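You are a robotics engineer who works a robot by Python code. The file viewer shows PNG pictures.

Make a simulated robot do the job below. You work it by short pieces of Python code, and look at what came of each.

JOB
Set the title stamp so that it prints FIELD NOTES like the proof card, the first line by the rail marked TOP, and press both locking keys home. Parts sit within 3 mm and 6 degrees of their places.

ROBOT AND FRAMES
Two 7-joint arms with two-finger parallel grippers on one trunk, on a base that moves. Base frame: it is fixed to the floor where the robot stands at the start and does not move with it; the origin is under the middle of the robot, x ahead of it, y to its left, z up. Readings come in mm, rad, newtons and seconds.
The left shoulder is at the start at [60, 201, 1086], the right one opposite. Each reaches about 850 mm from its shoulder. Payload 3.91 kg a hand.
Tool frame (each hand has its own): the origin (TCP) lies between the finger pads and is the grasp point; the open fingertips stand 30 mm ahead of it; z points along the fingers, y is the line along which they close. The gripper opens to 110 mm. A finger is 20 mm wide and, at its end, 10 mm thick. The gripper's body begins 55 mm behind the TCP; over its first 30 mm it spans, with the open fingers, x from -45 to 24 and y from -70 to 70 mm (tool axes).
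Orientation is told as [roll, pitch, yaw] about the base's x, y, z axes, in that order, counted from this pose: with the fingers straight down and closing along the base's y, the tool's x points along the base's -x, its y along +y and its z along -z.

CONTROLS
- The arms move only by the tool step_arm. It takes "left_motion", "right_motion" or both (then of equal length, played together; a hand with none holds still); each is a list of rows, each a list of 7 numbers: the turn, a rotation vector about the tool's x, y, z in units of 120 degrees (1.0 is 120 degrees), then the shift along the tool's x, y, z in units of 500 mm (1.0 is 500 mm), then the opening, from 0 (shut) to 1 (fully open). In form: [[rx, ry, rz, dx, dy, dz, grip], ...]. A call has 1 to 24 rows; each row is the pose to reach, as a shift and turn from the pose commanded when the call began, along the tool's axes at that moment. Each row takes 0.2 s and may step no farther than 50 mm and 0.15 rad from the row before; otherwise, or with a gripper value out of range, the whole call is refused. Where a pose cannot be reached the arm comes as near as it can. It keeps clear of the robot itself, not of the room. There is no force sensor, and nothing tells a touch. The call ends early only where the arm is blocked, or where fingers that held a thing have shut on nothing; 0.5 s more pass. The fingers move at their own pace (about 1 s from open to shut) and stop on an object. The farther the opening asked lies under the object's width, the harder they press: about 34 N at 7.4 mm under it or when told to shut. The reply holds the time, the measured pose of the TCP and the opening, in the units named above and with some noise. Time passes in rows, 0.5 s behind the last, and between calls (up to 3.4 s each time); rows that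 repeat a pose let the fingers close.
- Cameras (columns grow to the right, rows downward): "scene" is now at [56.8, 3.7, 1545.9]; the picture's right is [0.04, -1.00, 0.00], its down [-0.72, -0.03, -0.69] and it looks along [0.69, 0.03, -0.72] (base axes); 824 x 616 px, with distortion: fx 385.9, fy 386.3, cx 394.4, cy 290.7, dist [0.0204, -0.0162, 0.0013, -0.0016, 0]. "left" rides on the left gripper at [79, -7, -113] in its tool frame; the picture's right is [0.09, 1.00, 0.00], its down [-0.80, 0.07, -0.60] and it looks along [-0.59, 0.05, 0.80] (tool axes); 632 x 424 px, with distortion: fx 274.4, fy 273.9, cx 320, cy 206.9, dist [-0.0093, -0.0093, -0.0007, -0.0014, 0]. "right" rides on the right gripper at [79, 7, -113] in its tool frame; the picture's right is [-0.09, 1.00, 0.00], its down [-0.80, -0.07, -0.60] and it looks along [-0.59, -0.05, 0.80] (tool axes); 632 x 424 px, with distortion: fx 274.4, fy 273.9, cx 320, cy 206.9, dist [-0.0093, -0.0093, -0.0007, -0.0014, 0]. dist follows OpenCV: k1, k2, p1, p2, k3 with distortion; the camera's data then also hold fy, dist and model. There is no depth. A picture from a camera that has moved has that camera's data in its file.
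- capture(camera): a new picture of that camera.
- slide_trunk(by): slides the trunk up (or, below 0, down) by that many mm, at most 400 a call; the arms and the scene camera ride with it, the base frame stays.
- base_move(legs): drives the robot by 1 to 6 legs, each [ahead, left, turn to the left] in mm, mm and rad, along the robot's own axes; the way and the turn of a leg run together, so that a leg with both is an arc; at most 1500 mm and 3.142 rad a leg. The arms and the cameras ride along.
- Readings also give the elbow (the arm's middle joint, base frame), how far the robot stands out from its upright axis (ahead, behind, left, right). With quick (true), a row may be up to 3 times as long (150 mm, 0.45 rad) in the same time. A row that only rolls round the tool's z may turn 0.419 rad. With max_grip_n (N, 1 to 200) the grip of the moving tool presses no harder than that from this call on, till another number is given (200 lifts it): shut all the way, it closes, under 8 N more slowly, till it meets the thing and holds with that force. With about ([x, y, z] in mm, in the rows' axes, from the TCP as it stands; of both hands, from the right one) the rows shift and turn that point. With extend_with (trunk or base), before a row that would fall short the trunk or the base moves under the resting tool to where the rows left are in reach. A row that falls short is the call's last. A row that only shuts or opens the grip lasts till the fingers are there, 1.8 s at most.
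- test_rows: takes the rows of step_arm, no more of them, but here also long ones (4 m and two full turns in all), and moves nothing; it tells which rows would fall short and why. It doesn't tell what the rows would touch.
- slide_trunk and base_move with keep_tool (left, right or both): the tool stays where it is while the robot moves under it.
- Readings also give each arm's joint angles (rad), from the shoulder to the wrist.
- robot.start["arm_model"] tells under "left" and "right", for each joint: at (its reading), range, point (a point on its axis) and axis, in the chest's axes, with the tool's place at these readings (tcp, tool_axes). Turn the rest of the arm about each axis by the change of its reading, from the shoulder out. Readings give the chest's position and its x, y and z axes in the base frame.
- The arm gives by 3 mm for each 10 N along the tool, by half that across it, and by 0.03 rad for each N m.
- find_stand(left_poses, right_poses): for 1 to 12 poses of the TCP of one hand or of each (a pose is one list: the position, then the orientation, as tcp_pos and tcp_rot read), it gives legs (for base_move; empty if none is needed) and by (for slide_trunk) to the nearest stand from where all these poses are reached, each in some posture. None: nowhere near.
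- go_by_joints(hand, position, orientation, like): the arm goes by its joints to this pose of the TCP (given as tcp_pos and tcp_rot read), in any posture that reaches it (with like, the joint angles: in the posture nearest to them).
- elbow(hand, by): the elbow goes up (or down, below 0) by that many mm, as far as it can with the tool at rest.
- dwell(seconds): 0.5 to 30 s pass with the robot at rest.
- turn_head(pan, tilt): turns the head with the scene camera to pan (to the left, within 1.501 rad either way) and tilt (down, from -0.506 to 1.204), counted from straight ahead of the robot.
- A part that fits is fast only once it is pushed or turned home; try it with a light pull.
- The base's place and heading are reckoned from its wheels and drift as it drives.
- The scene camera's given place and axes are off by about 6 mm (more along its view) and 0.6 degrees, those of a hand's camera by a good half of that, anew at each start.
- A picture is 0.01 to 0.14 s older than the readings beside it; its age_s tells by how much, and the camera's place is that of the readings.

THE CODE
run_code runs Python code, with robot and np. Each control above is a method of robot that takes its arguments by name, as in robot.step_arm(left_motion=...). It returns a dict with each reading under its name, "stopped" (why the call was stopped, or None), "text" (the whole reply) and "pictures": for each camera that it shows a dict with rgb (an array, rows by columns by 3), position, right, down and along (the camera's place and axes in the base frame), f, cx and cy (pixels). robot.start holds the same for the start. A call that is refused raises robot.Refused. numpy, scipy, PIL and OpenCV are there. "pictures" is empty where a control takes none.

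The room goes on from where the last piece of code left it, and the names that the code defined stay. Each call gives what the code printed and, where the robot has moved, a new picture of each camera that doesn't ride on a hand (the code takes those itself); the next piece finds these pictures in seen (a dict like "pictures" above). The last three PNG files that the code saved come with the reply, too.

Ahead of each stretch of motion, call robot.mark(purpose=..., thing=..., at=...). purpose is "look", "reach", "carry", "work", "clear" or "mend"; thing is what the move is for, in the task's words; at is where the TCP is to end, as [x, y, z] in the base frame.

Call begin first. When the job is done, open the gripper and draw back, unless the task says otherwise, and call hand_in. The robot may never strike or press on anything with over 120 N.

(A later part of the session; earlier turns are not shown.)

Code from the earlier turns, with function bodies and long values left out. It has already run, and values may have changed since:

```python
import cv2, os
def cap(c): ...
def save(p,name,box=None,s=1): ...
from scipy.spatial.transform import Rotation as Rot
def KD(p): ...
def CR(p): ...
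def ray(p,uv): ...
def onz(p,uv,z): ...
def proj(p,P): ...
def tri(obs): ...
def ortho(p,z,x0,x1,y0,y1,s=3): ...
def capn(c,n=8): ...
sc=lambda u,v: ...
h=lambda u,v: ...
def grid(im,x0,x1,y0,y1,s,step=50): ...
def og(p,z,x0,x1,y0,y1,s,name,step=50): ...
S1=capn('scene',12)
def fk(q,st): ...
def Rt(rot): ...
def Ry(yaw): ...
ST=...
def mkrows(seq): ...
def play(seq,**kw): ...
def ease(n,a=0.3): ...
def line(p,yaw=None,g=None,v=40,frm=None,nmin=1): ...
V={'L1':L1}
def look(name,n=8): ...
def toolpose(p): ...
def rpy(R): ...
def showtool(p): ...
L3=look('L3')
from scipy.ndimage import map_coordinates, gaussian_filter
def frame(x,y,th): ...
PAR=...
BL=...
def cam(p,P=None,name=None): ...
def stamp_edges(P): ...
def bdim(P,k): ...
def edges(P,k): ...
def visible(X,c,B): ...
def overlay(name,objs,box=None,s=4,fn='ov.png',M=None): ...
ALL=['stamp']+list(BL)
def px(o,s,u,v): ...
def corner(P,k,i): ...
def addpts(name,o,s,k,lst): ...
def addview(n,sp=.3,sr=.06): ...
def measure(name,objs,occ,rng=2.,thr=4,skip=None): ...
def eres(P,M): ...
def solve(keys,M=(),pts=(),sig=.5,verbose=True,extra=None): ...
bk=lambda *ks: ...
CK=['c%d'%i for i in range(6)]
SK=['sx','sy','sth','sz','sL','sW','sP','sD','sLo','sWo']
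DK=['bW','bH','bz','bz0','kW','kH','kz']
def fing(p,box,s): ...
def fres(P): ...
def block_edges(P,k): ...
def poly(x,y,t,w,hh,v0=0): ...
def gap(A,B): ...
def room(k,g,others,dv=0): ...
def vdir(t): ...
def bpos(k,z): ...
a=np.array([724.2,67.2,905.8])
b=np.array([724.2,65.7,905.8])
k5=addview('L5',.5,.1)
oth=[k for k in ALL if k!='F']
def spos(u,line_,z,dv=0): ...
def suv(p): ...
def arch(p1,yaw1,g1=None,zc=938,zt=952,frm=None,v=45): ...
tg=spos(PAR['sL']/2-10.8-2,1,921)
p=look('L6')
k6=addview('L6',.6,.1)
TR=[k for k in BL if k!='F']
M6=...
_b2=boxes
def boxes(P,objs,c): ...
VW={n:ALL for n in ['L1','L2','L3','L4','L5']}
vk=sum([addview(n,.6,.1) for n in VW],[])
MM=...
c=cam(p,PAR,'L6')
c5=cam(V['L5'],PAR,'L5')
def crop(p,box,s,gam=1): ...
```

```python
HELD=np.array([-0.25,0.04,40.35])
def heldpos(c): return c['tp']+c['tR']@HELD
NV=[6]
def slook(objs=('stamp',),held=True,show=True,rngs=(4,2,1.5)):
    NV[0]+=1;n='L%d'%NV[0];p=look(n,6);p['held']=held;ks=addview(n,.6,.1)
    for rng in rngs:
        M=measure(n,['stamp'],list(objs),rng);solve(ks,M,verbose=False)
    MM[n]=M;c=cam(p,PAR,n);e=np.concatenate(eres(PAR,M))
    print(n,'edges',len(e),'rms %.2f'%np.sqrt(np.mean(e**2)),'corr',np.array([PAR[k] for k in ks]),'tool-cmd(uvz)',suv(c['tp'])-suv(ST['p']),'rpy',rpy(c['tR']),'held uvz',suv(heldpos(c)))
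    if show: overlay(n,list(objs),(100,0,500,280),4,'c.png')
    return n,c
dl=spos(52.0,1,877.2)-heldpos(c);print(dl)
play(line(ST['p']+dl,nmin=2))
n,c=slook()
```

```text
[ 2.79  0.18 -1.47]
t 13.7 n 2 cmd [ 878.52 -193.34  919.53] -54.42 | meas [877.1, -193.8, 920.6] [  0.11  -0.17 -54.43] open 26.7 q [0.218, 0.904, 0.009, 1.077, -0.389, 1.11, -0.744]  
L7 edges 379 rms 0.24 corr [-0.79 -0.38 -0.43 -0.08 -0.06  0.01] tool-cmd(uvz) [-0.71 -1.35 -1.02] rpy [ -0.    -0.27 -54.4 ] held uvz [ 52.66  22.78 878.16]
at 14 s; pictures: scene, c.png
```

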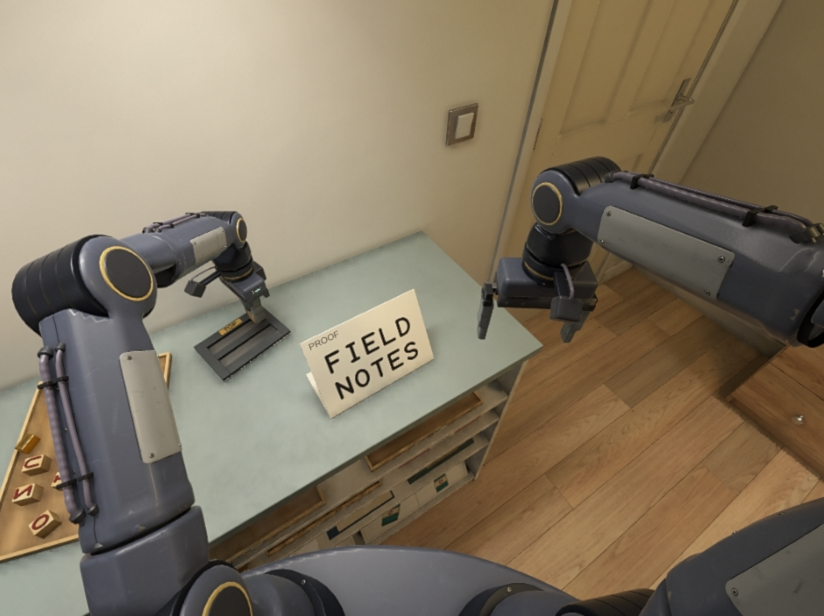

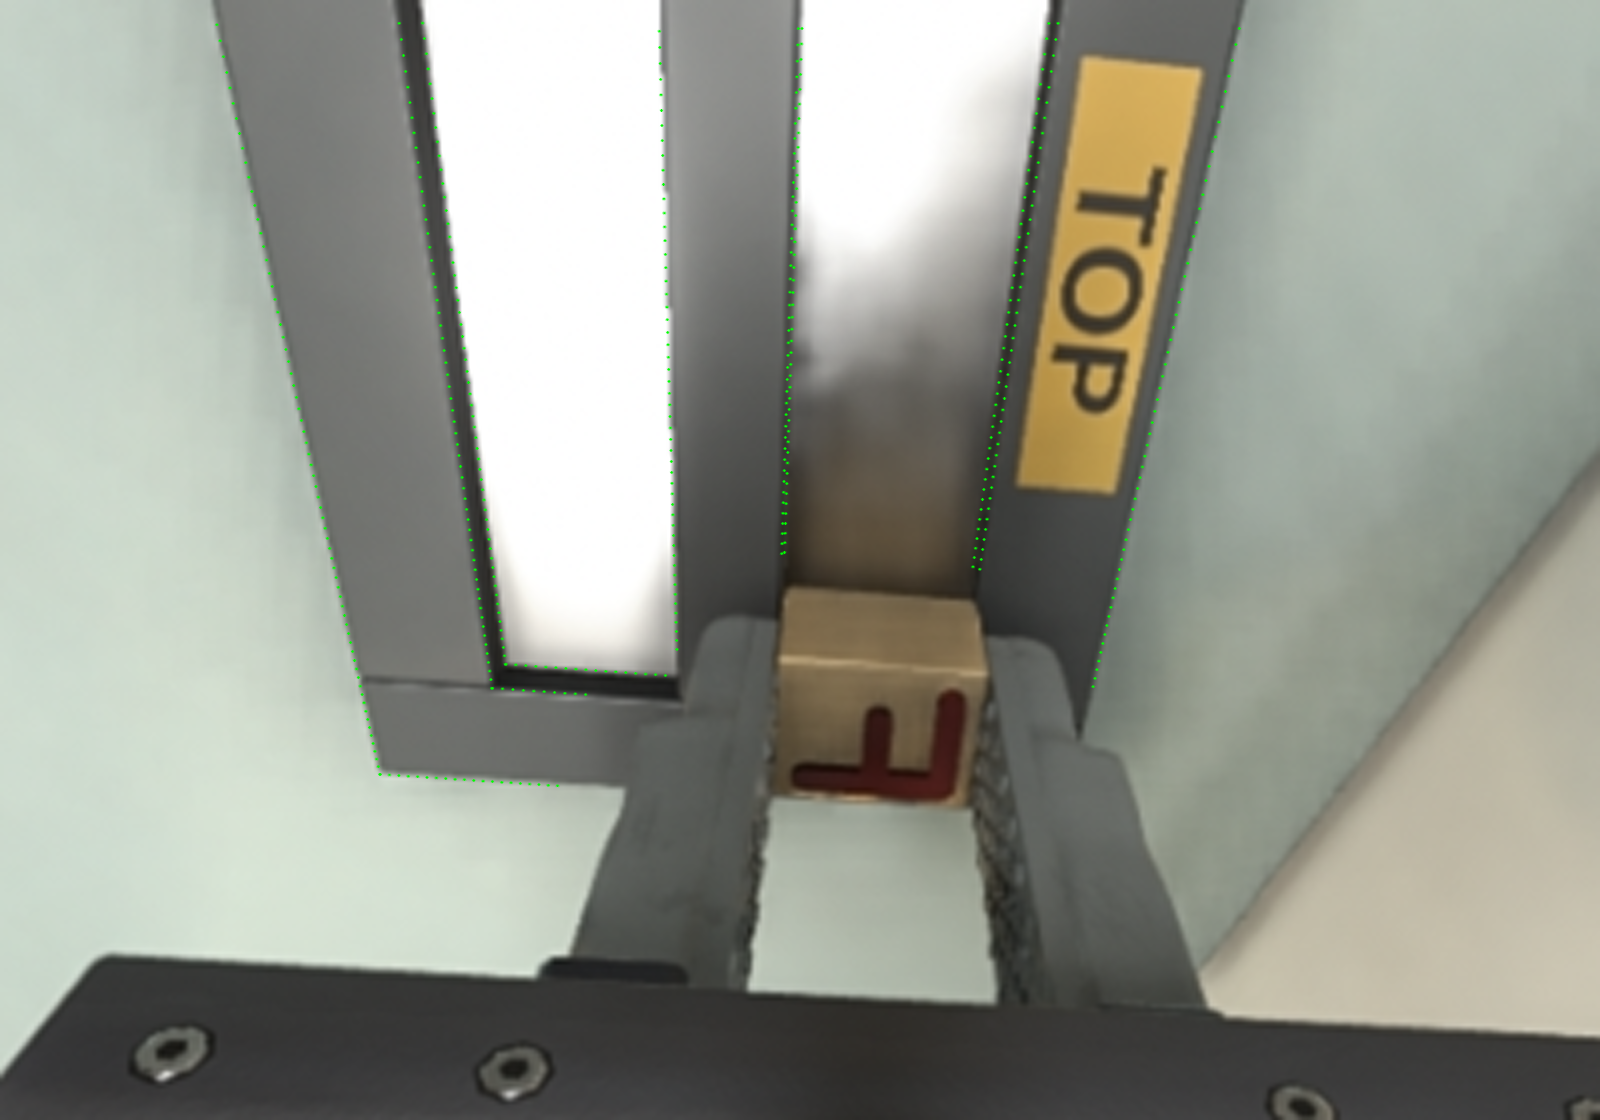

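```python
def lower(c,u,ln,du=-0.9,zf=867.4):
    off=ST['p']-heldpos(c);y=ST['yaw'];z0=heldpos(c)[2]
    pts=[(u+du,min(z0,877.2)),(u+du,874.5),(u+du*.6,870.5),(u,zf)]
    return [(spos(a,ln,z)+off,y,ST['g']) for a,z in pts]
play(lower(c,52.7,1))
n,c=slook()
```

```text
t 14.7 n 4 cmd [ 878.18 -193.63  908.77] -54.42 | meas [876.4, -194.8, 908.4] [  0.11  -0.06 -54.43] open 26.7 q [0.223, 0.922, 0.007, 1.079, -0.391, 1.091, -0.742]  
L8 edges 420 rms 0.28 corr [ 0.37 -0.53 -0.23 -0.09 -0.1  -0.01] tool-cmd(uvz) [ 0.03 -1.05 -1.3 ] rpy [  0.07  -0.2  -54.41] held uvz [ 53.38  22.68 867.12]
at 15 s; pictures: scene, c.png
```

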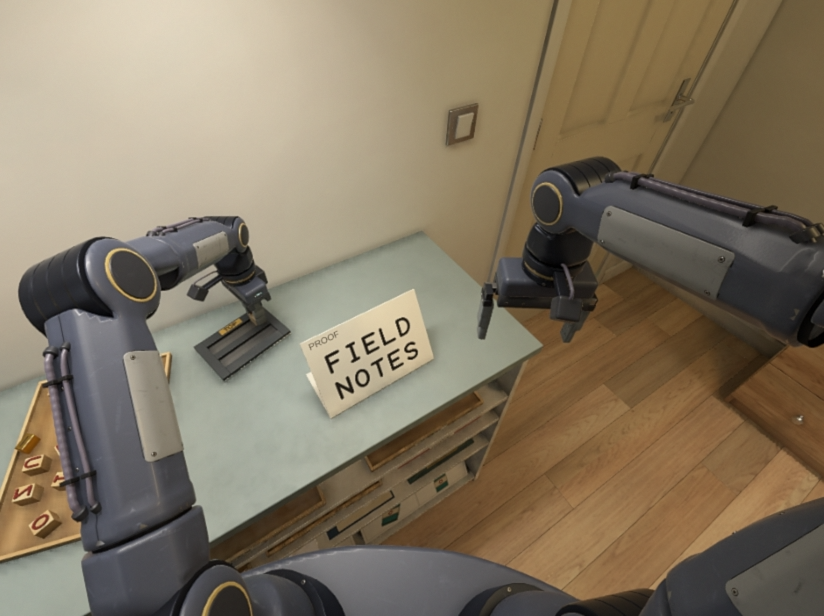

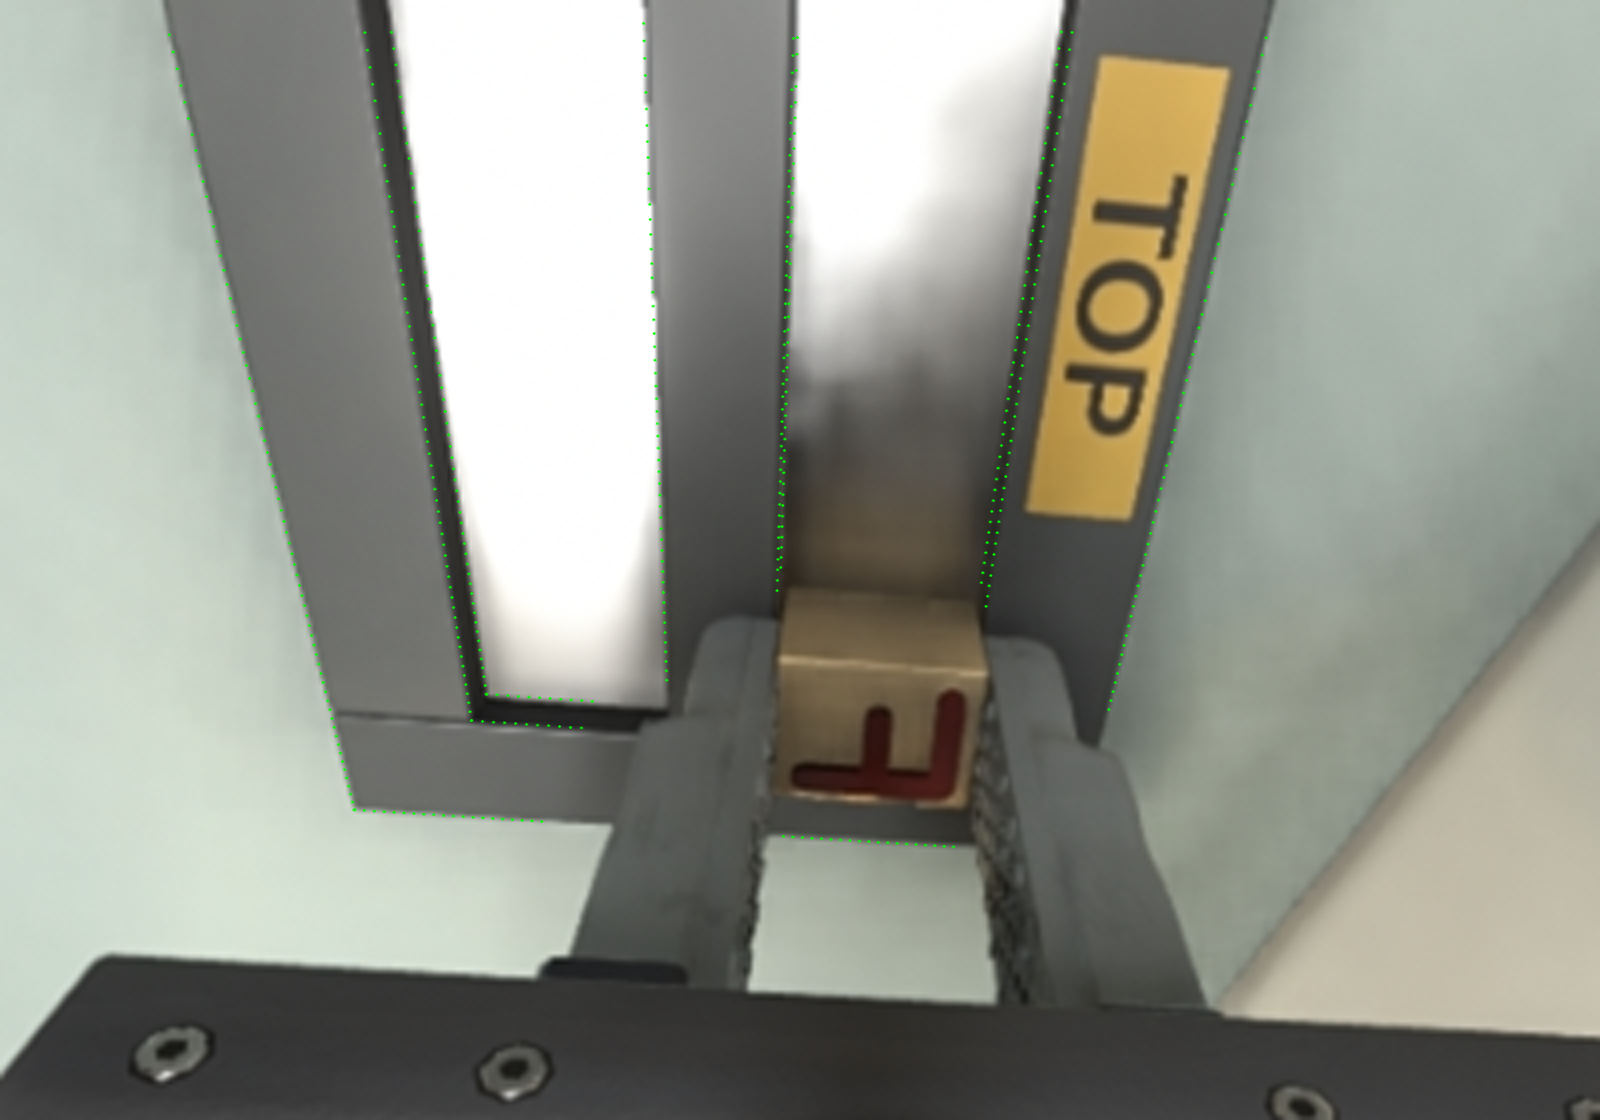

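```python
pk=dict(F=(425,503),L=(541,493),T=(546,633),N=(286,598),E1=(298,713),P=(158,381),H=(338,367),C=(519,350))
nw=dict(D=(454,751,-22),U=(190,758,-86),I=(342,856,82),Z=(201,881,94),E2=(513,863,-90),O=(316,1017,130),S=(600,985,28))
A_=np.array([complex(920-r_/2.6,220-c_/2.6) for c_,r_ in pk.values()]);B_=np.array([complex(PAR[k+'x'],PAR[k+'y']) for k in pk])
co=np.polyfit(A_,B_,1);print(co,np.abs(np.polyval(co,A_)-B_))
for k,(c_,r_,t) in nw.items():
    z=np.polyval(co,complex(920-r_/2.6,220-c_/2.6));PAR[k+'x'],PAR[k+'y'],PAR[k+'t']=z.real,z.imag,t;TR.append(k);print(k,z)
for k in ['I','E2','D','O','S','E1','K2']: print(k,room(k,36,TR))
SET=[]
def setdown(k,c):
    q=heldpos(c);PAR[k+'sx'],PAR[k+'sy'],PAR[k+'st']=q[0],q[1],PAR['sth'];SET.append(k+'s')
setdown('F',c)
fl=lambda v:[float(x) for x in v]
def release_to(k,yaw,g=37,zh=930,name=None):
    p=ST['p'];y=ST['yaw']
    robot.mark(purpose='clear',thing='letter block just set',at=fl(np.r_[p[:2],938]))
    play([(p,y,36)]+[(np.r_[p[:2],z],y,36) for z in (p[2]+9,938)])
    robot.mark(purpose='reach',thing=name or 'letter block '+k[0],at=fl(bpos(k,906)))
    play(arch(bpos(k,zh),yaw,g))
def coarse(n,k,R_=4,T_=8):
    p=V[n];c=cam(p,PAR,n);im=gaussian_filter(p['rgb'].astype(float),(1,1,0));red=cv2.dilate((im[...,1]<.62*im[...,0]).astype(np.uint8),np.ones((3,3)))>0
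    gy,gx=np.gradient(np.log(im.sum(2)+30))
    if k[0]!='K': gx[red]=0;gy[red]=0
    E=edges(PAR,k);f=np.linspace(.1,.9,9);X=(E[:,0,None]+(E[:,1]-E[:,0])[:,None]*f[:,None]).reshape(-1,3);D=np.repeat(E[:,1]-E[:,0],9,0)
    ok=visible(X,c,boxes(PAR,TR,c));X=X[ok];D=D[ok]
    if len(X)<18: return False
    t=proj(c,X+D*.01)-proj(c,X);t/=np.linalg.norm(t,axis=1)[:,None];o=bpos(k,0);best=(-1,)
    G=np.array([[a,b,0] for a in np.arange(-R_,R_+.1,.5) for b in np.arange(-R_,R_+.1,.5)])
    for dt in np.arange(-T_,T_+.1,2):
        Y=Rot.from_euler('z',dt,degrees=True).apply(X-o)+o
        u=proj(c,(Y[None]+G[:,None]).reshape(-1,3)).reshape(len(G),-1,2)
        s=np.minimum(np.abs(-map_coordinates(gx,[u[...,1],u[...,0]],order=1)*t[:,1]+map_coordinates(gy,[u[...,1],u[...,0]],order=1)*t[:,0]),.12).mean(1)
        i=s.argmax()
        if s[i]>best[0]: best=(s[i],G[i,0],G[i,1],dt)
    for s,v in zip('xyt',best[1:]): PAR[k+s]+=v
    return True
def tlook(k,new=()):
    NV[0]+=1;n='L%d'%NV[0];p=look(n,6);ks=addview(n,.6,.1)
    new=[j for j in new if coarse(n,j)];fit=sorted(set(new)|{k})
    for rng in (3,2,1.5):
        M=[m for m in measure(n,[j for j in TR if j in KNOWN or j in fit],TR,rng) if len(m[2])>12];solve(ks+bk(*fit),M,verbose=False)
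    KNOWN.update(m[1] for m in M if len(m[2])>35);MM[n]=M;c=cam(p,PAR,n)
    print(n,' '.join('%s:%d:%.2f'%(m[1],len(e),np.sqrt(np.mean(e**2))) for m,e in zip(M,eres(PAR,M))),'corr',np.array([PAR[j] for j in ks]),'tool-cmd',c['tp']-ST['p'],'rpy',rpy(c['tR']))
    print({j:np.array([PAR[j+s] for s in 'xyt']) for j in fit},'room',room(k,ST['g'],TR))
    overlay(n,TR,(70,0,570,270),3,'c.png');return n,c
KNOWN=set(BL)
release_to('I',PAR['It']-90)
n,c=tlook('I',list(nw))
```

```text
[0.99 -0.j   3.13+10.13j] [0.43 0.16 0.47 0.3  0.81 0.81 0.46 0.53]
D (630.0787176622553+54.542748351625605j)
U (627.5109786360866+155.40049565478947j)
I (590.0111217475945+97.37202210772132j)
Z (580.5173170669387+151.24780061854133j)
E2 (587.2679910693658+32.04835904985542j)
O (528.5153817816813+107.36961917753385j)
S (540.6257125917225-1.1387327199337136j)
I [(10.1, 'Z'), (21.4, 'E2')]
E2 [(20.3, 'S'), (15.7, 'D')]
D [(9.9, 'T'), (9.8, 'E2')]
O [(46.4, 'Z'), (23.1, 'I')]
S [(11.8, 'E2'), (58.8, 'E2')]
E1 [(14.4, 'I'), (2.9, 'N')]
K2 [(33.6, 'N'), (19.3, 'U')]
t 16.2 n 3 cmd [ 878.18 -193.63  938.  ] -54.42 | meas [876.0, -194.1, 937.6] [  0.    -0.06 -54.43] open 36.1 q [0.208, 0.873, 0.01, 1.077, -0.386, 1.145, -0.744]  
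t 19.5 n 15 cmd [590.01  97.37 930.  ] -8 | meas [587.9, 96.2, 930.2] [ 0.   -0.11 -8.02] open 36.1 q [0.803, 0.286, -0.267, 1.833, -0.141, 0.73, -0.843]  
L9 E1:33:0.44 K2:23:0.42 U:29:0.19 I:67:0.42 Z:81:0.18 E2:74:0.28 O:53:0.38 S:89:0.24 corr [ 0.16  0.18  0.54  0.1   0.08 -0.05] tool-cmd [-0.83 -0.18 -0.66] rpy [ 0.04  0.02 -8.09]
{'E2': array([588.28,  32.08, -91.  ]), 'I': array([590.75,  97.84,  83.17]), 'O': array([529.09, 107.57, 130.08]), 'S': array([541.  ,  -1.51,  29.06]), 'U': array([628.39, 155.85, -84.21]), 'Z': array([580.67, 151.78,  94.92])} room [(9.9, 'Z'), (21.3, 'D')]
at 20 s; pictures: scene, c.png
```

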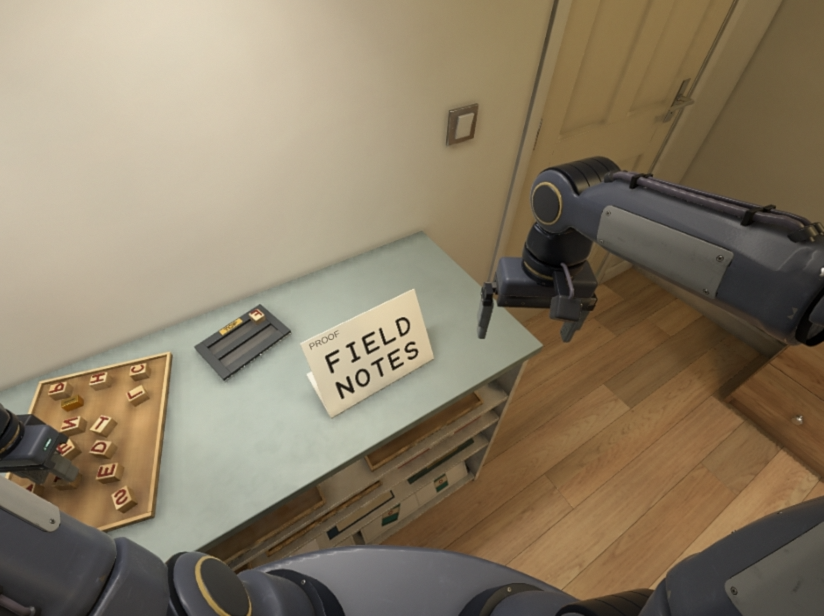

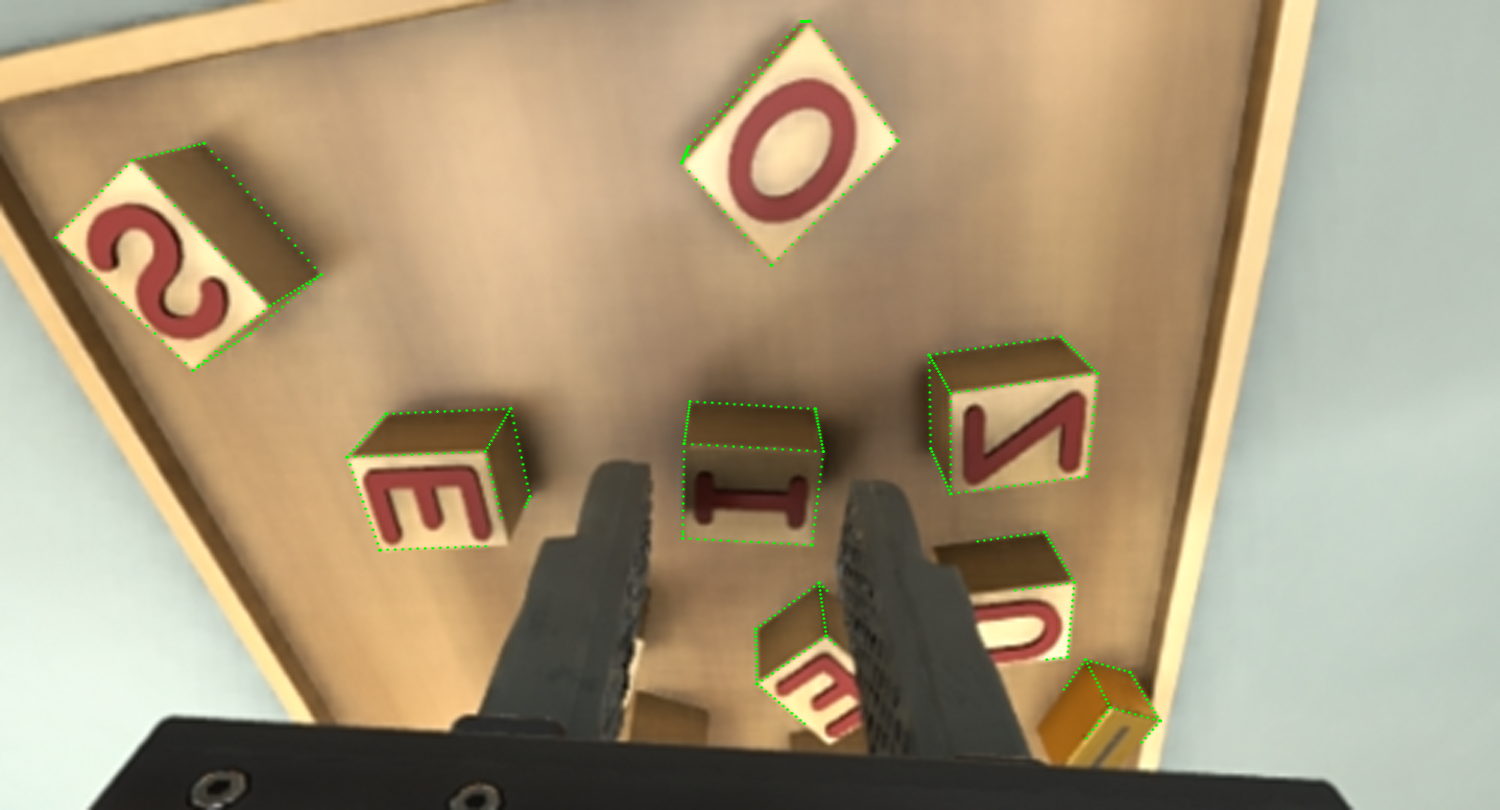

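```python
S2=capn('scene',8)
save(np.hstack([grid(ortho(q,887.6,480,830,-60,220,2.6),480,830,-60,220,2.6) for q in (S1,S2)]),'a.png')
for s in arch([590.01,97.37,930],-8,37,frm=(np.array([878.18,-193.63,938]),-54.42,36)): print(s)
print(ST['r']['text'])
save(np.vstack([V['L6']['rgb'],V['L9']['rgb']]),'b.png',None,1.6)
```

```text
(array([ 873.46, -188.86,  945.37]), np.float64(-53.65933559969323), 37)
(array([ 859.65, -174.92,  952.  ]), np.float64(-51.434793674042375), 37)
(array([ 836.75, -151.79,  952.  ]), np.float64(-47.74637422304743), 37)
(array([ 807.46, -122.21,  952.  ]), np.float64(-43.02743590341484), 37)
(array([777.92, -92.39, 952.  ]), np.float64(-38.26956631588226), 37)
(array([748.38, -62.56, 952.  ]), np.float64(-33.51169672834968), 37)
(array([718.85, -32.73, 952.  ]), np.float64(-28.75382714081711), 37)
(array([689.31,  -2.91, 952.  ]), np.float64(-23.995957553284523), 37)
(array([659.77,  26.92, 952.  ]), np.float64(-19.238087965751944), 37)
(array([630.55,  56.43, 952.  ]), np.float64(-14.530889689326585), 37)
(array([607.95,  79.25, 952.  ]), np.float64(-10.890048934206973), 37)
(array([594.44,  92.9 , 945.37]), np.float64(-8.713085704431442), 37)
(array([590.01,  97.37, 938.  ]), np.float64(-8.0), 37)
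(array([590.01,  97.37, 933.2 ]), -8, 37)
(array([590.01,  97.37, 930.  ]), -8, 37)
clock: 19.5
left_tcp_pos: [587.9, 96.2, 930.2]
left_tcp_rot: [0.0, -0.002, -0.14]
left_opening: 36.1
left_joint angles: [0.803, 0.286, -0.267, 1.833, -0.141, 0.73, -0.843]
left_elbow: [427.5, -39.6, 1367.5]
right_tcp_pos: [565.7, -635.1, 1123.8]
right_tcp_rot: [-0.001, 0.001, -0.258]
right_opening: 109.9
right_joint angles: [-0.202, 0.241, 0.141, 1.7, -0.372, 1.342, 0.454]
right_elbow: [266.8, -694.1, 1399.5]
left joints allow a turn about the tool's z of: [2.443, -4.887]
trunk travel left (down, up): [-530.0, 60.0]
robot x, y, heading: [210.4, -372.6, -0.256]
stands out: [464.0, 287.0, 607.0, 369.0]
chest position: [209.2, -371.3, 1086.0]
chest axes: [[0.9674, -0.2533, -0.0013], [0.2533, 0.9674, -0.0008], [0.0014, 0.0005, 1.0]]
head pan, tilt: [0.042, 0.806]
at 20 s; pictures: a.png, b.png
```

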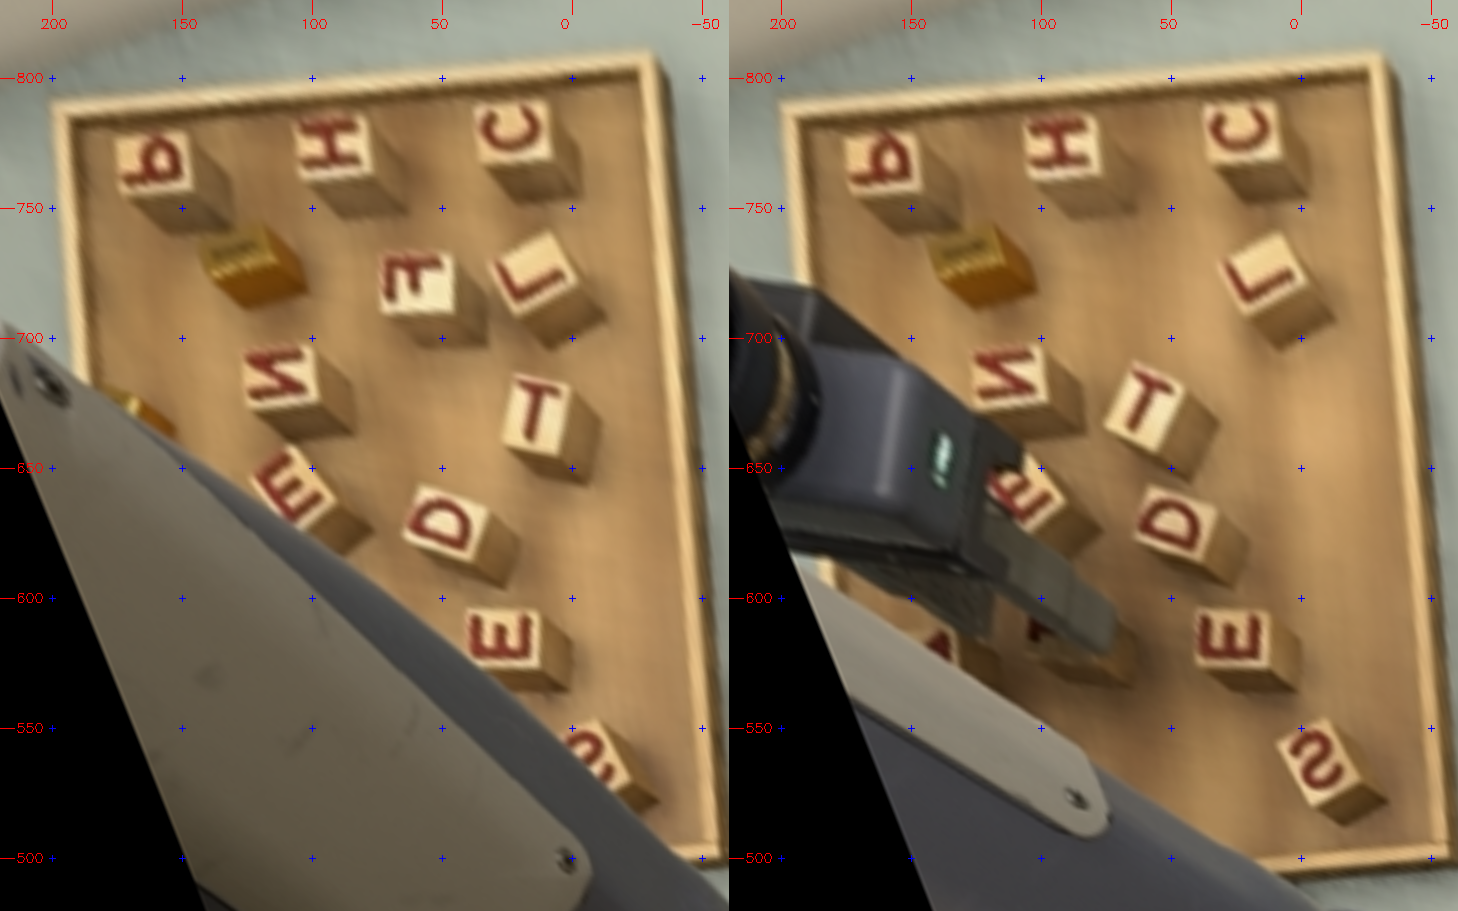

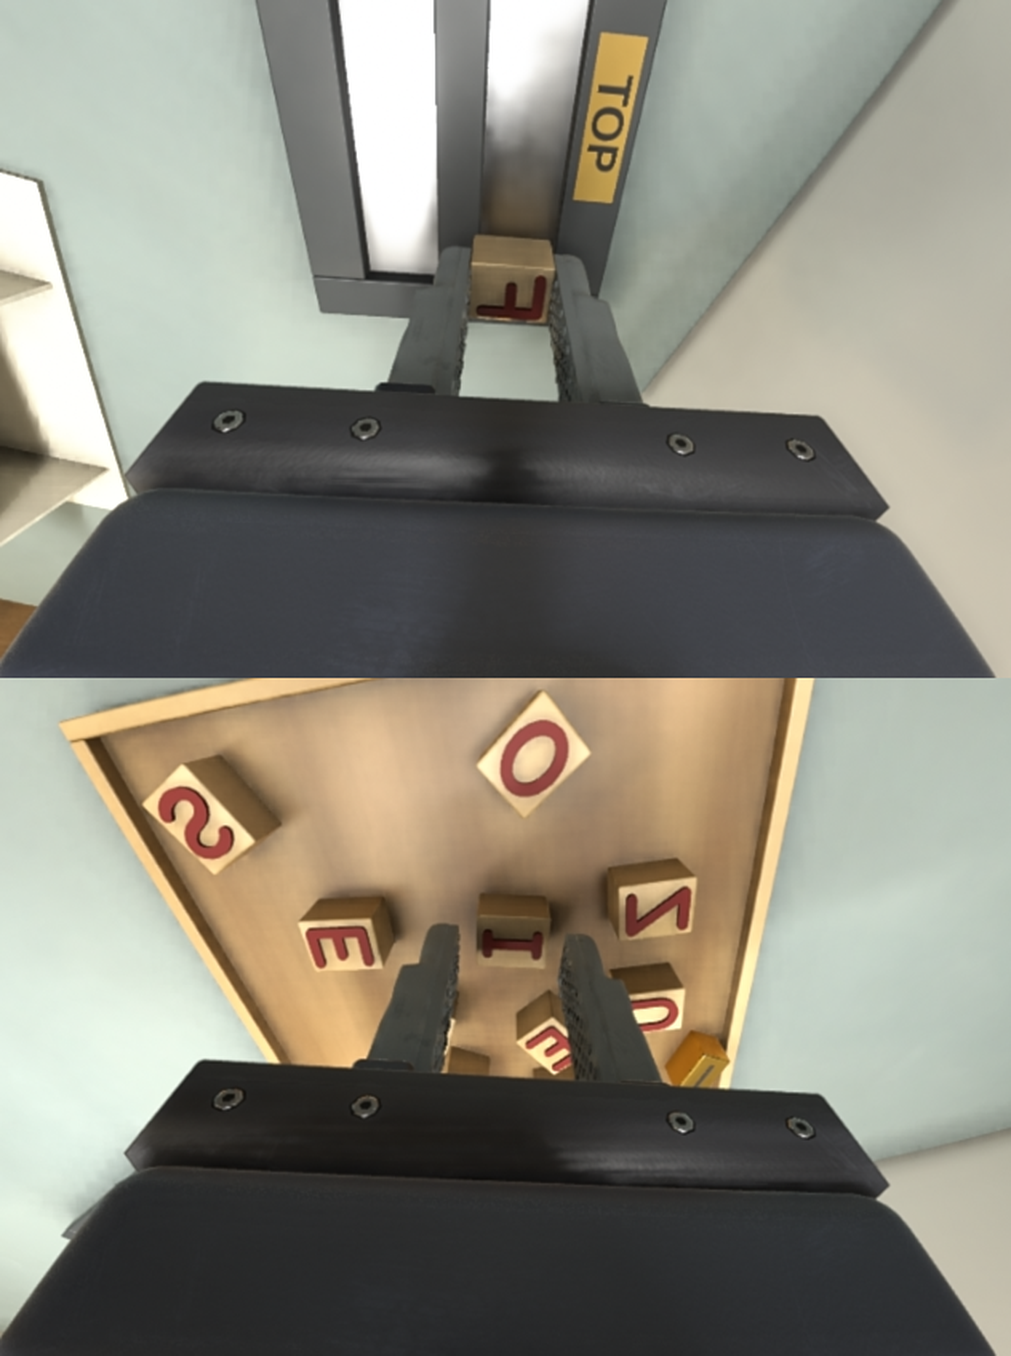

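```python
PAR.update(Tx=677.,Ty=66.5,Tt=-32.);KNOWN.discard('T')
arch.__defaults__=(None,944,972,None,42)
def grasp(k,c,flip=False,z=905.8,du=0,force=20):
    off=ST['p']-c['tp'];yaw=PAR[k+'t']+(90 if flip else -90);yaw+=360*round((ST['yaw']-yaw)/360)
    t=bpos(k,z)+off*[.7,.7,.5]+du*vdir(PAR[k+'t']-90);z0=ST['p'][2]
    seq=[(np.r_[t[:2],z0+(t[2]-z0)*f],yaw,ST['g']) for f in (.25,.7,1)]+[(t,yaw,0)]
    r=play(seq,max_grip_n=force)
    NV[0]+=1;n='L%d'%NV[0];p=look(n,6);ks=addview(n,.6,.1)
    for rng in (3,2,1.5):
        M=[m for m in measure(n,[j for j in TR if j in KNOWN or j==k],TR,rng) if len(m[2])>12];solve(ks+bk(k),M,verbose=False)
    c=cam(p,PAR,n);HELD[:]=c['tR'].T@(bpos(k,PAR['bz0'])-c['tp']);MM[n]=M
    print(n,' '.join('%s:%d:%.2f'%(m[1],len(e),np.sqrt(np.mean(e**2))) for m,e in zip(M,eres(PAR,M))),'held',HELD,'rpy',rpy(c['tR']));HELD[1]=0.04
    assert 25<r['left_opening']<29.5
    TR.remove(k);return n,c
def stamp_shift():
    q=capn('scene',3);a=cv2.cvtColor(ortho(S1,875,700,940,-290,-50,1),cv2.COLOR_RGB2GRAY).astype(np.float32);b=cv2.cvtColor(ortho(q,875,700,940,-290,-50,1),cv2.COLOR_RGB2GRAY).astype(np.float32)
    R_=cv2.matchTemplate(b,a[10:-10,10:-10],cv2.TM_CCOEFF_NORMED);i=np.unravel_index(R_.argmax(),R_.shape);print('stamp shift',np.array(i)-10,round(float(R_.max()),2));return np.abs(np.array(i)-10).max()
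BIAS=np.array([-0.5,-1.3,-1.2])
def carry(k,u,ln,flip=False,du=-3,zb=880.5,name=None):
    assert stamp_shift()<4
    yaw=PAR['sth']+(90 if flip else -90);o,R=frame(PAR['sx'],PAR['sy'],PAR['sth'])
    t=spos(u+du,ln,zb)-Ry(yaw)@HELD-R@BIAS
    robot.mark(purpose='carry',thing=name or 'letter block '+k[0],at=fl(spos(u,ln,867.7)-Ry(yaw)@HELD))
    seq=arch(t,yaw);zc=seq[-3][0][2];seq=seq[:-2]+[(np.r_[t[:2],zc+(t[2]-zc)*f],yaw,0) for f in (.45,.82,1)]
    playlong(seq)
    return slook(['stamp']+SET)
def playlong(seq):
    if len(seq)>24: m=len(seq)-24;m=max(m,2);play(seq[:m]);seq=seq[m:]
    play(seq)
grasp('I',c)
n,c=carry('I',30.8,1)
```

```text
t 21.5 n 4 cmd [591.33  97.97 906.13] -6.83 | meas [589.6, 97.0, 905.4] [-0.34  0.17 -6.99] open 27.1 q [0.817, 0.349, -0.267, 1.827, -0.126, 0.675, -0.836]  
L10 E1:16:0.43 I:46:0.47 Z:93:0.26 E2:91:0.30 O:60:0.35 S:116:0.28 held [ 0.37 -0.01 40.1 ] rpy [-0.07  0.24 -7.1 ]
stamp shift [0 0] 0.89
t 25.4 n 18 cmd [ 863.96 -173.94  921.8 ] -54.3 | meas [862.1, -175.6, 923.4] [  0.06  -0.17 -54.26] open 27.1 q [0.264, 0.846, 0.033, 1.157, -0.412, 1.084, -0.749]  
L11 edges 363 rms 0.20 corr [-0.11 -1.14 -1.27 -0.12 -0.07 -0.02] tool-cmd(uvz) [ 0.32 -1.99 -0.95] rpy [ -0.05  -0.3  -54.24] held uvz [ 28.83  21.6  880.75]
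at 25 s; pictures: scene, c.png
```

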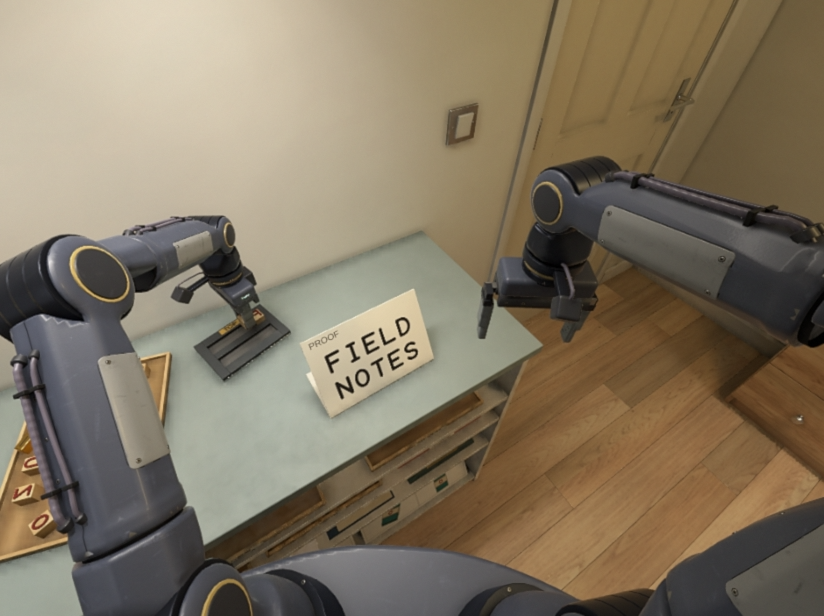

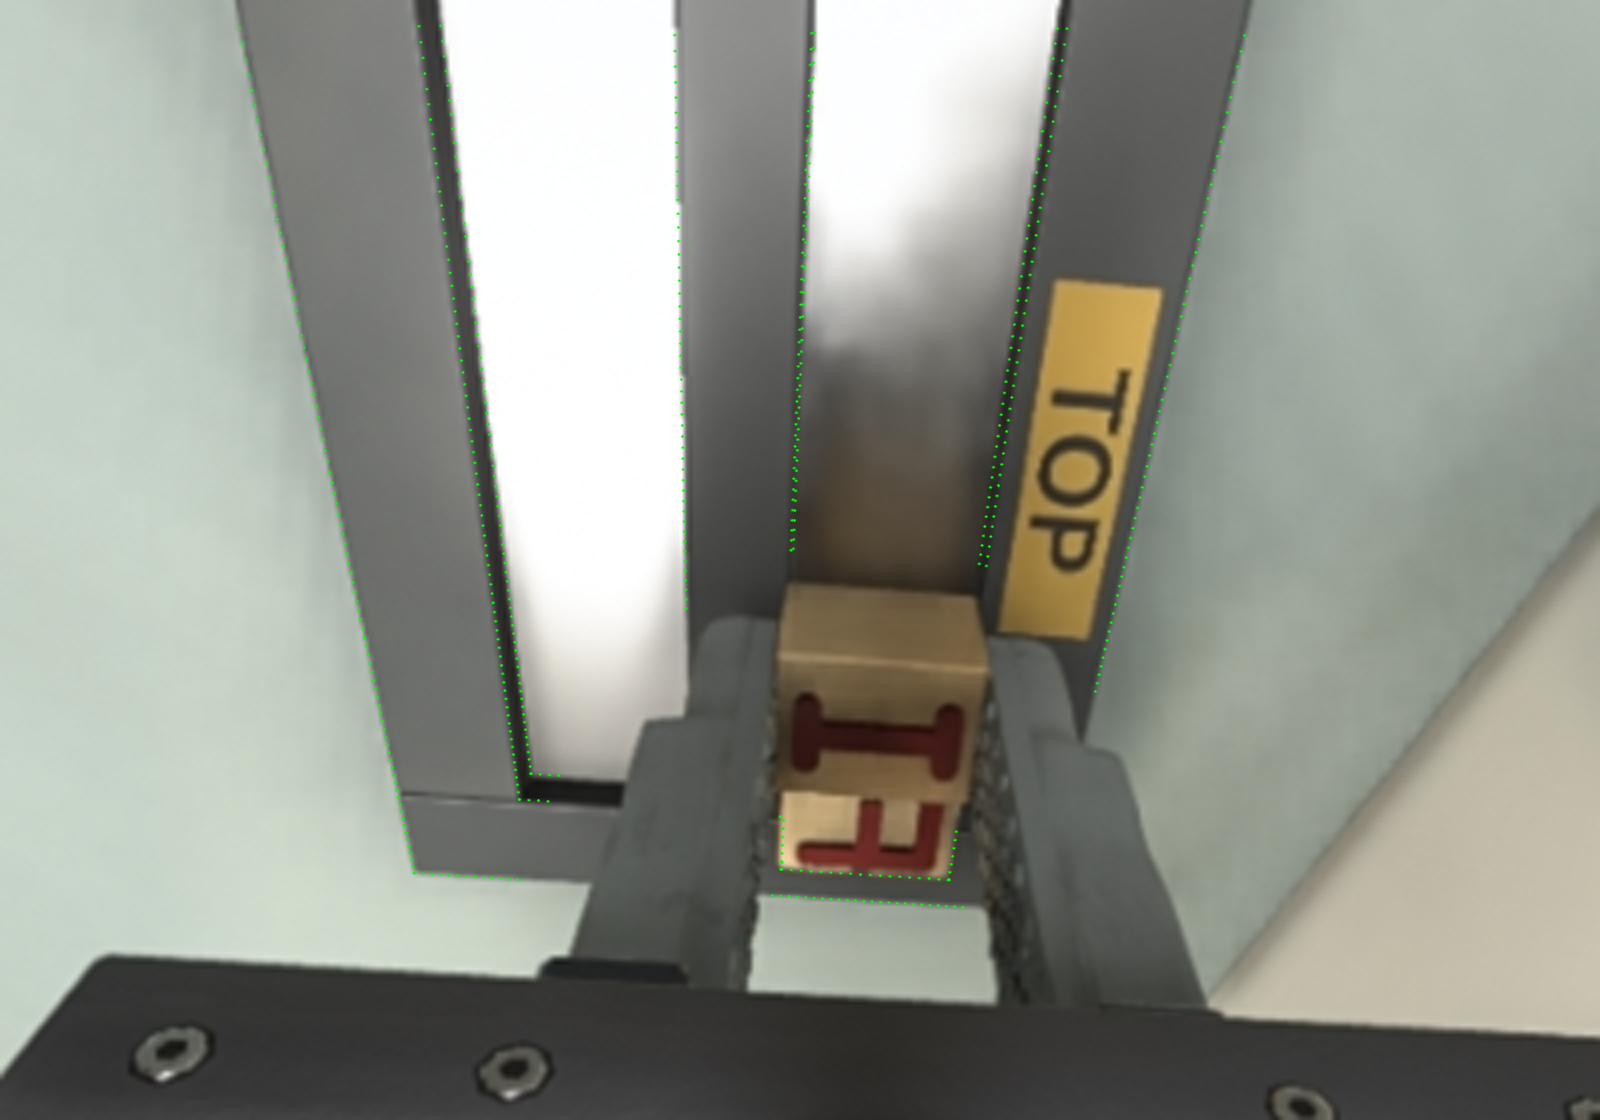

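```python
def lower(c,u,ln,du=-1.0,zf=867.4,dv=-0.25):
    off=ST['p']-heldpos(c);y=ST['yaw'];z0=heldpos(c)[2]
    pts=[(u+du,min(z0,878)),(u+du,874.8),(u+du*.6,870.5),(u,zf)]
    return [(spos(a,ln,z,dv)+off,y,ST['g']) for a,z in pts]
play(lower(c,30.8,1))
n,c=slook(['stamp']+SET)
for k,fp in [('E1',0),('E1',1),('E2',0),('E2',1),('L',0),('L',1),('D',0)]:
    yaw=(PAR[k+'t']+(90 if fp else -90)+180)%360-180;print(k,fp,yaw)
```

```text
t 26.5 n 4 cmd [ 865.5  -175.26  908.45] -54.3 | meas [864.4, -177.0, 908.4] [  0.06  -0.17 -54.26] open 27.1 q [0.267, 0.874, 0.03, 1.15, -0.414, 1.061, -0.745]  
L12 edges 159 rms 0.24 corr [ 0.54  0.18  0.07  0.   -0.08 -0.05] tool-cmd(uvz) [ 1.07  1.5  -1.06] rpy [  0.01  -0.27 -54.25] held uvz [ 31.54  25.62 867.29]
E1 0 128.97607389504418
E1 1 -51.02392610495582
E2 0 179.00264737315877
E2 1 -0.9973526268412343
L 0 -151.376797915805
L 1 28.623202084194986
D 0 -112
at 27 s; pictures: scene, c.png
```

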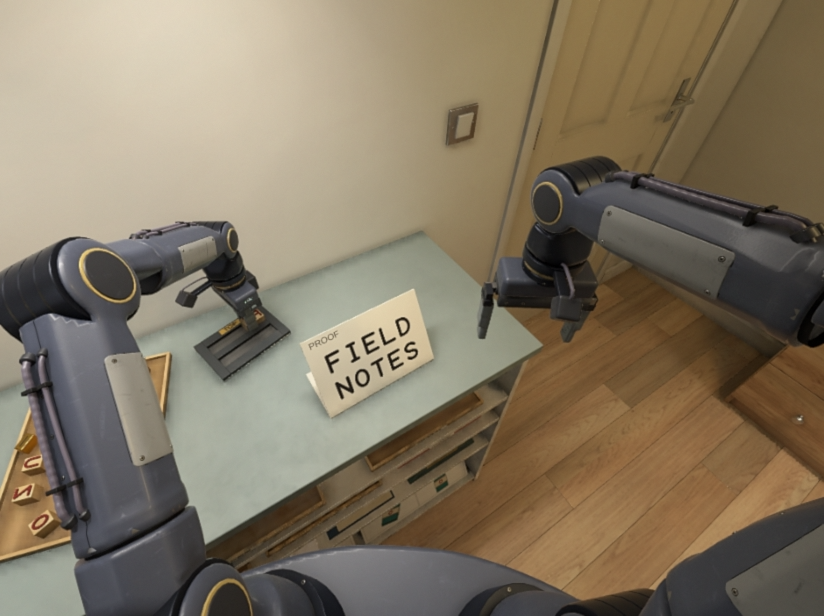

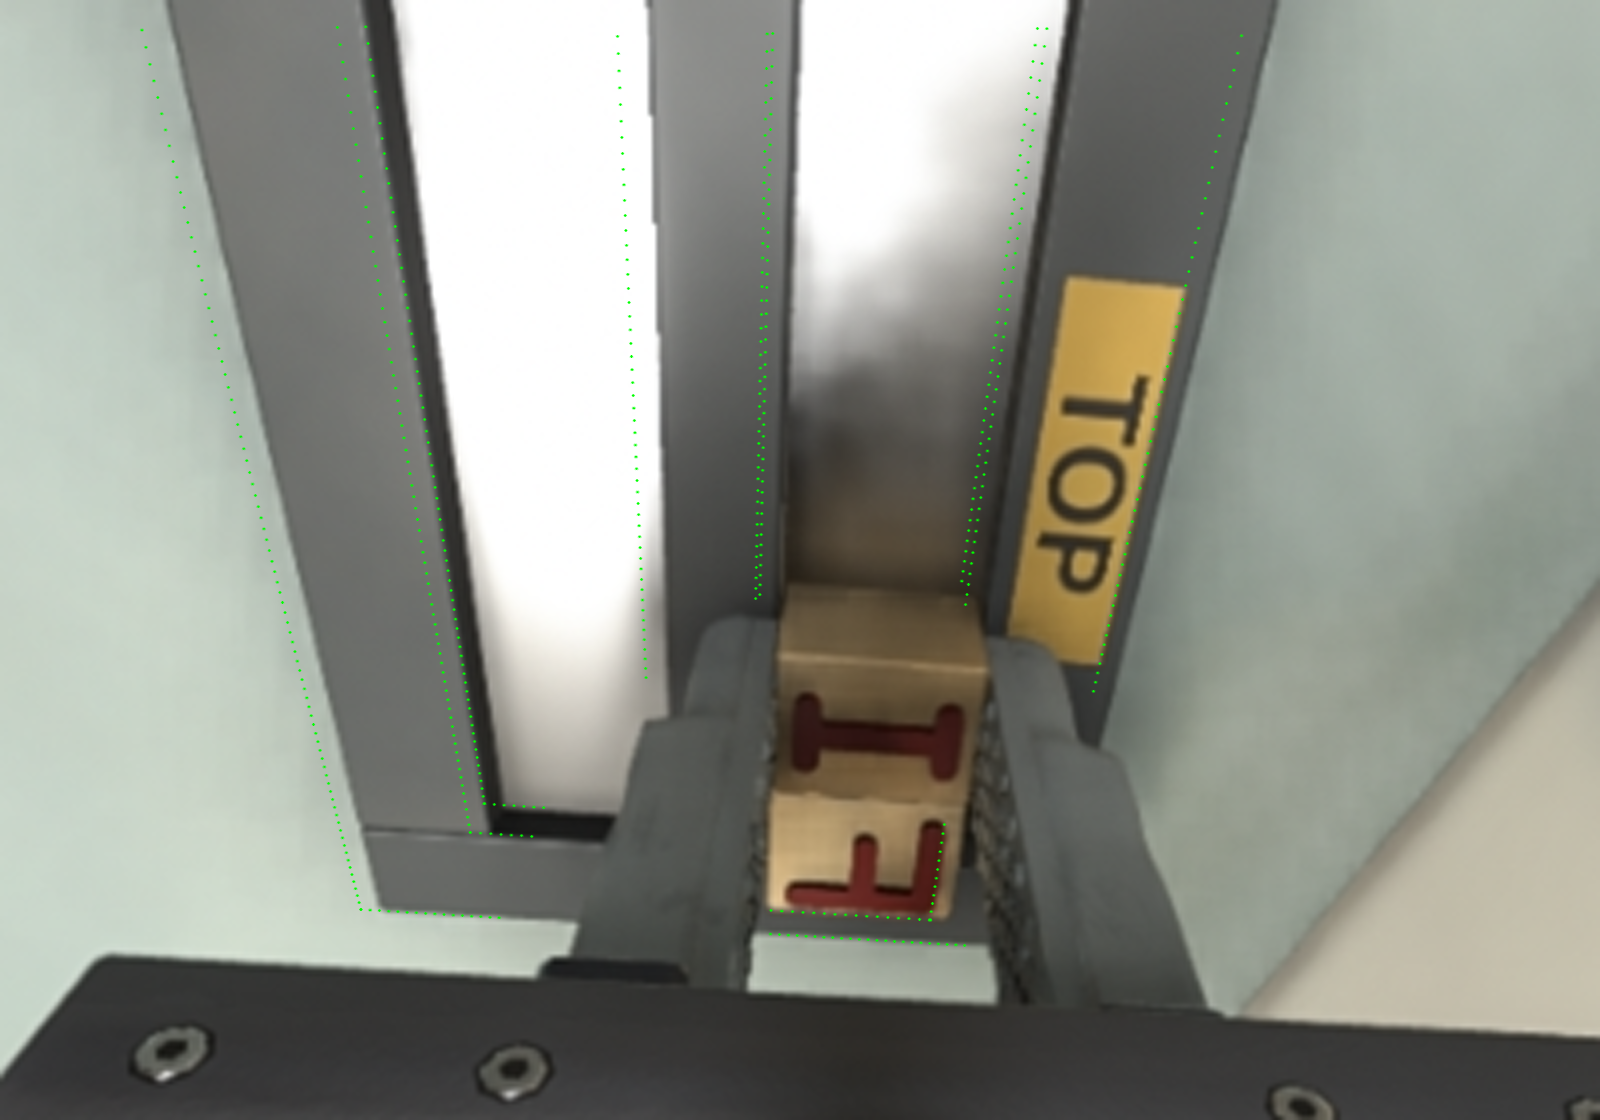

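```python
def initview(n,bias):
    p=V[n];t,R=toolpose(p);d0=p['cmd'][0]+bias-t
    for i in range(3): PAR[n+'_%d'%i]=float(d0[i]*.8);PAR[n+'_%d'%(i+3)]=0.
def sfit(n,objs,show=True,rngs=(3,2,1.5),init=True):
    p=V[n];ks=addview(n,.9,.1);o,R=frame(PAR['sx'],PAR['sy'],PAR['sth'])
    if init: initview(n,R@BIAS)
    for rng in rngs:
        M=measure(n,['stamp'],list(objs),rng);solve(ks,M,verbose=False)
    MM[n]=M;c=cam(p,PAR,n);e=np.concatenate(eres(PAR,M))
    print(n,'edges',len(e),'rms %.2f'%np.sqrt(np.mean(e**2)),'corr',np.array([PAR[k] for k in ks]),'tool-cmd(uvz)',suv(c['tp'])-suv(p['cmd'][0]),'rpy',rpy(c['tR']),'held uvz',suv(heldpos(c)))
    if show: overlay(n,list(objs),(100,0,540,270),3.5,'c.png')
    return n,c
def slook(objs=('stamp',),held=True,show=True):
    NV[0]+=1;n='L%d'%NV[0];p=look(n,6);p['held']=held;return sfit(n,objs,show)
BIAS=np.array([0.2,-1.7,-1.1])
n,c=sfit('L12',['stamp']+SET)
c6=cam(V['L6'],PAR,'L6');w=onz(c6,[px((100,0),4,1205,980),px((100,0),4,1595,482)],862.5);c3=cam(L3,PAR,'L3');w=np.vstack([w,onz(c3,[h(1260,453),h(5,640)],862.5)])
print(w,w[:,:2]@[.947,.32])
for k,yaw in [('L',-151.4)]:
    print(robot.test_rows(left_motion=mkrows(arch(bpos(k,906),yaw)))['text'])
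```

```text
L12 edges 405 rms 0.25 corr [-1.97 -1.54  0.09 -0.04 -0.05 -0.03] tool-cmd(uvz) [ 1.   -1.54 -1.04] rpy [ -0.04  -0.3  -54.22] held uvz [ 31.48  22.55 867.31]
[[ 981.45 -213.21  862.5 ]
 [ 944.35 -105.06  862.5 ]
 [ 774.63  386.2   862.5 ]
 [1026.49 -338.33  862.5 ]] [861.21 860.68 857.16 863.82]
every row is in reach
at 27 s; pictures: scene, c.png
```

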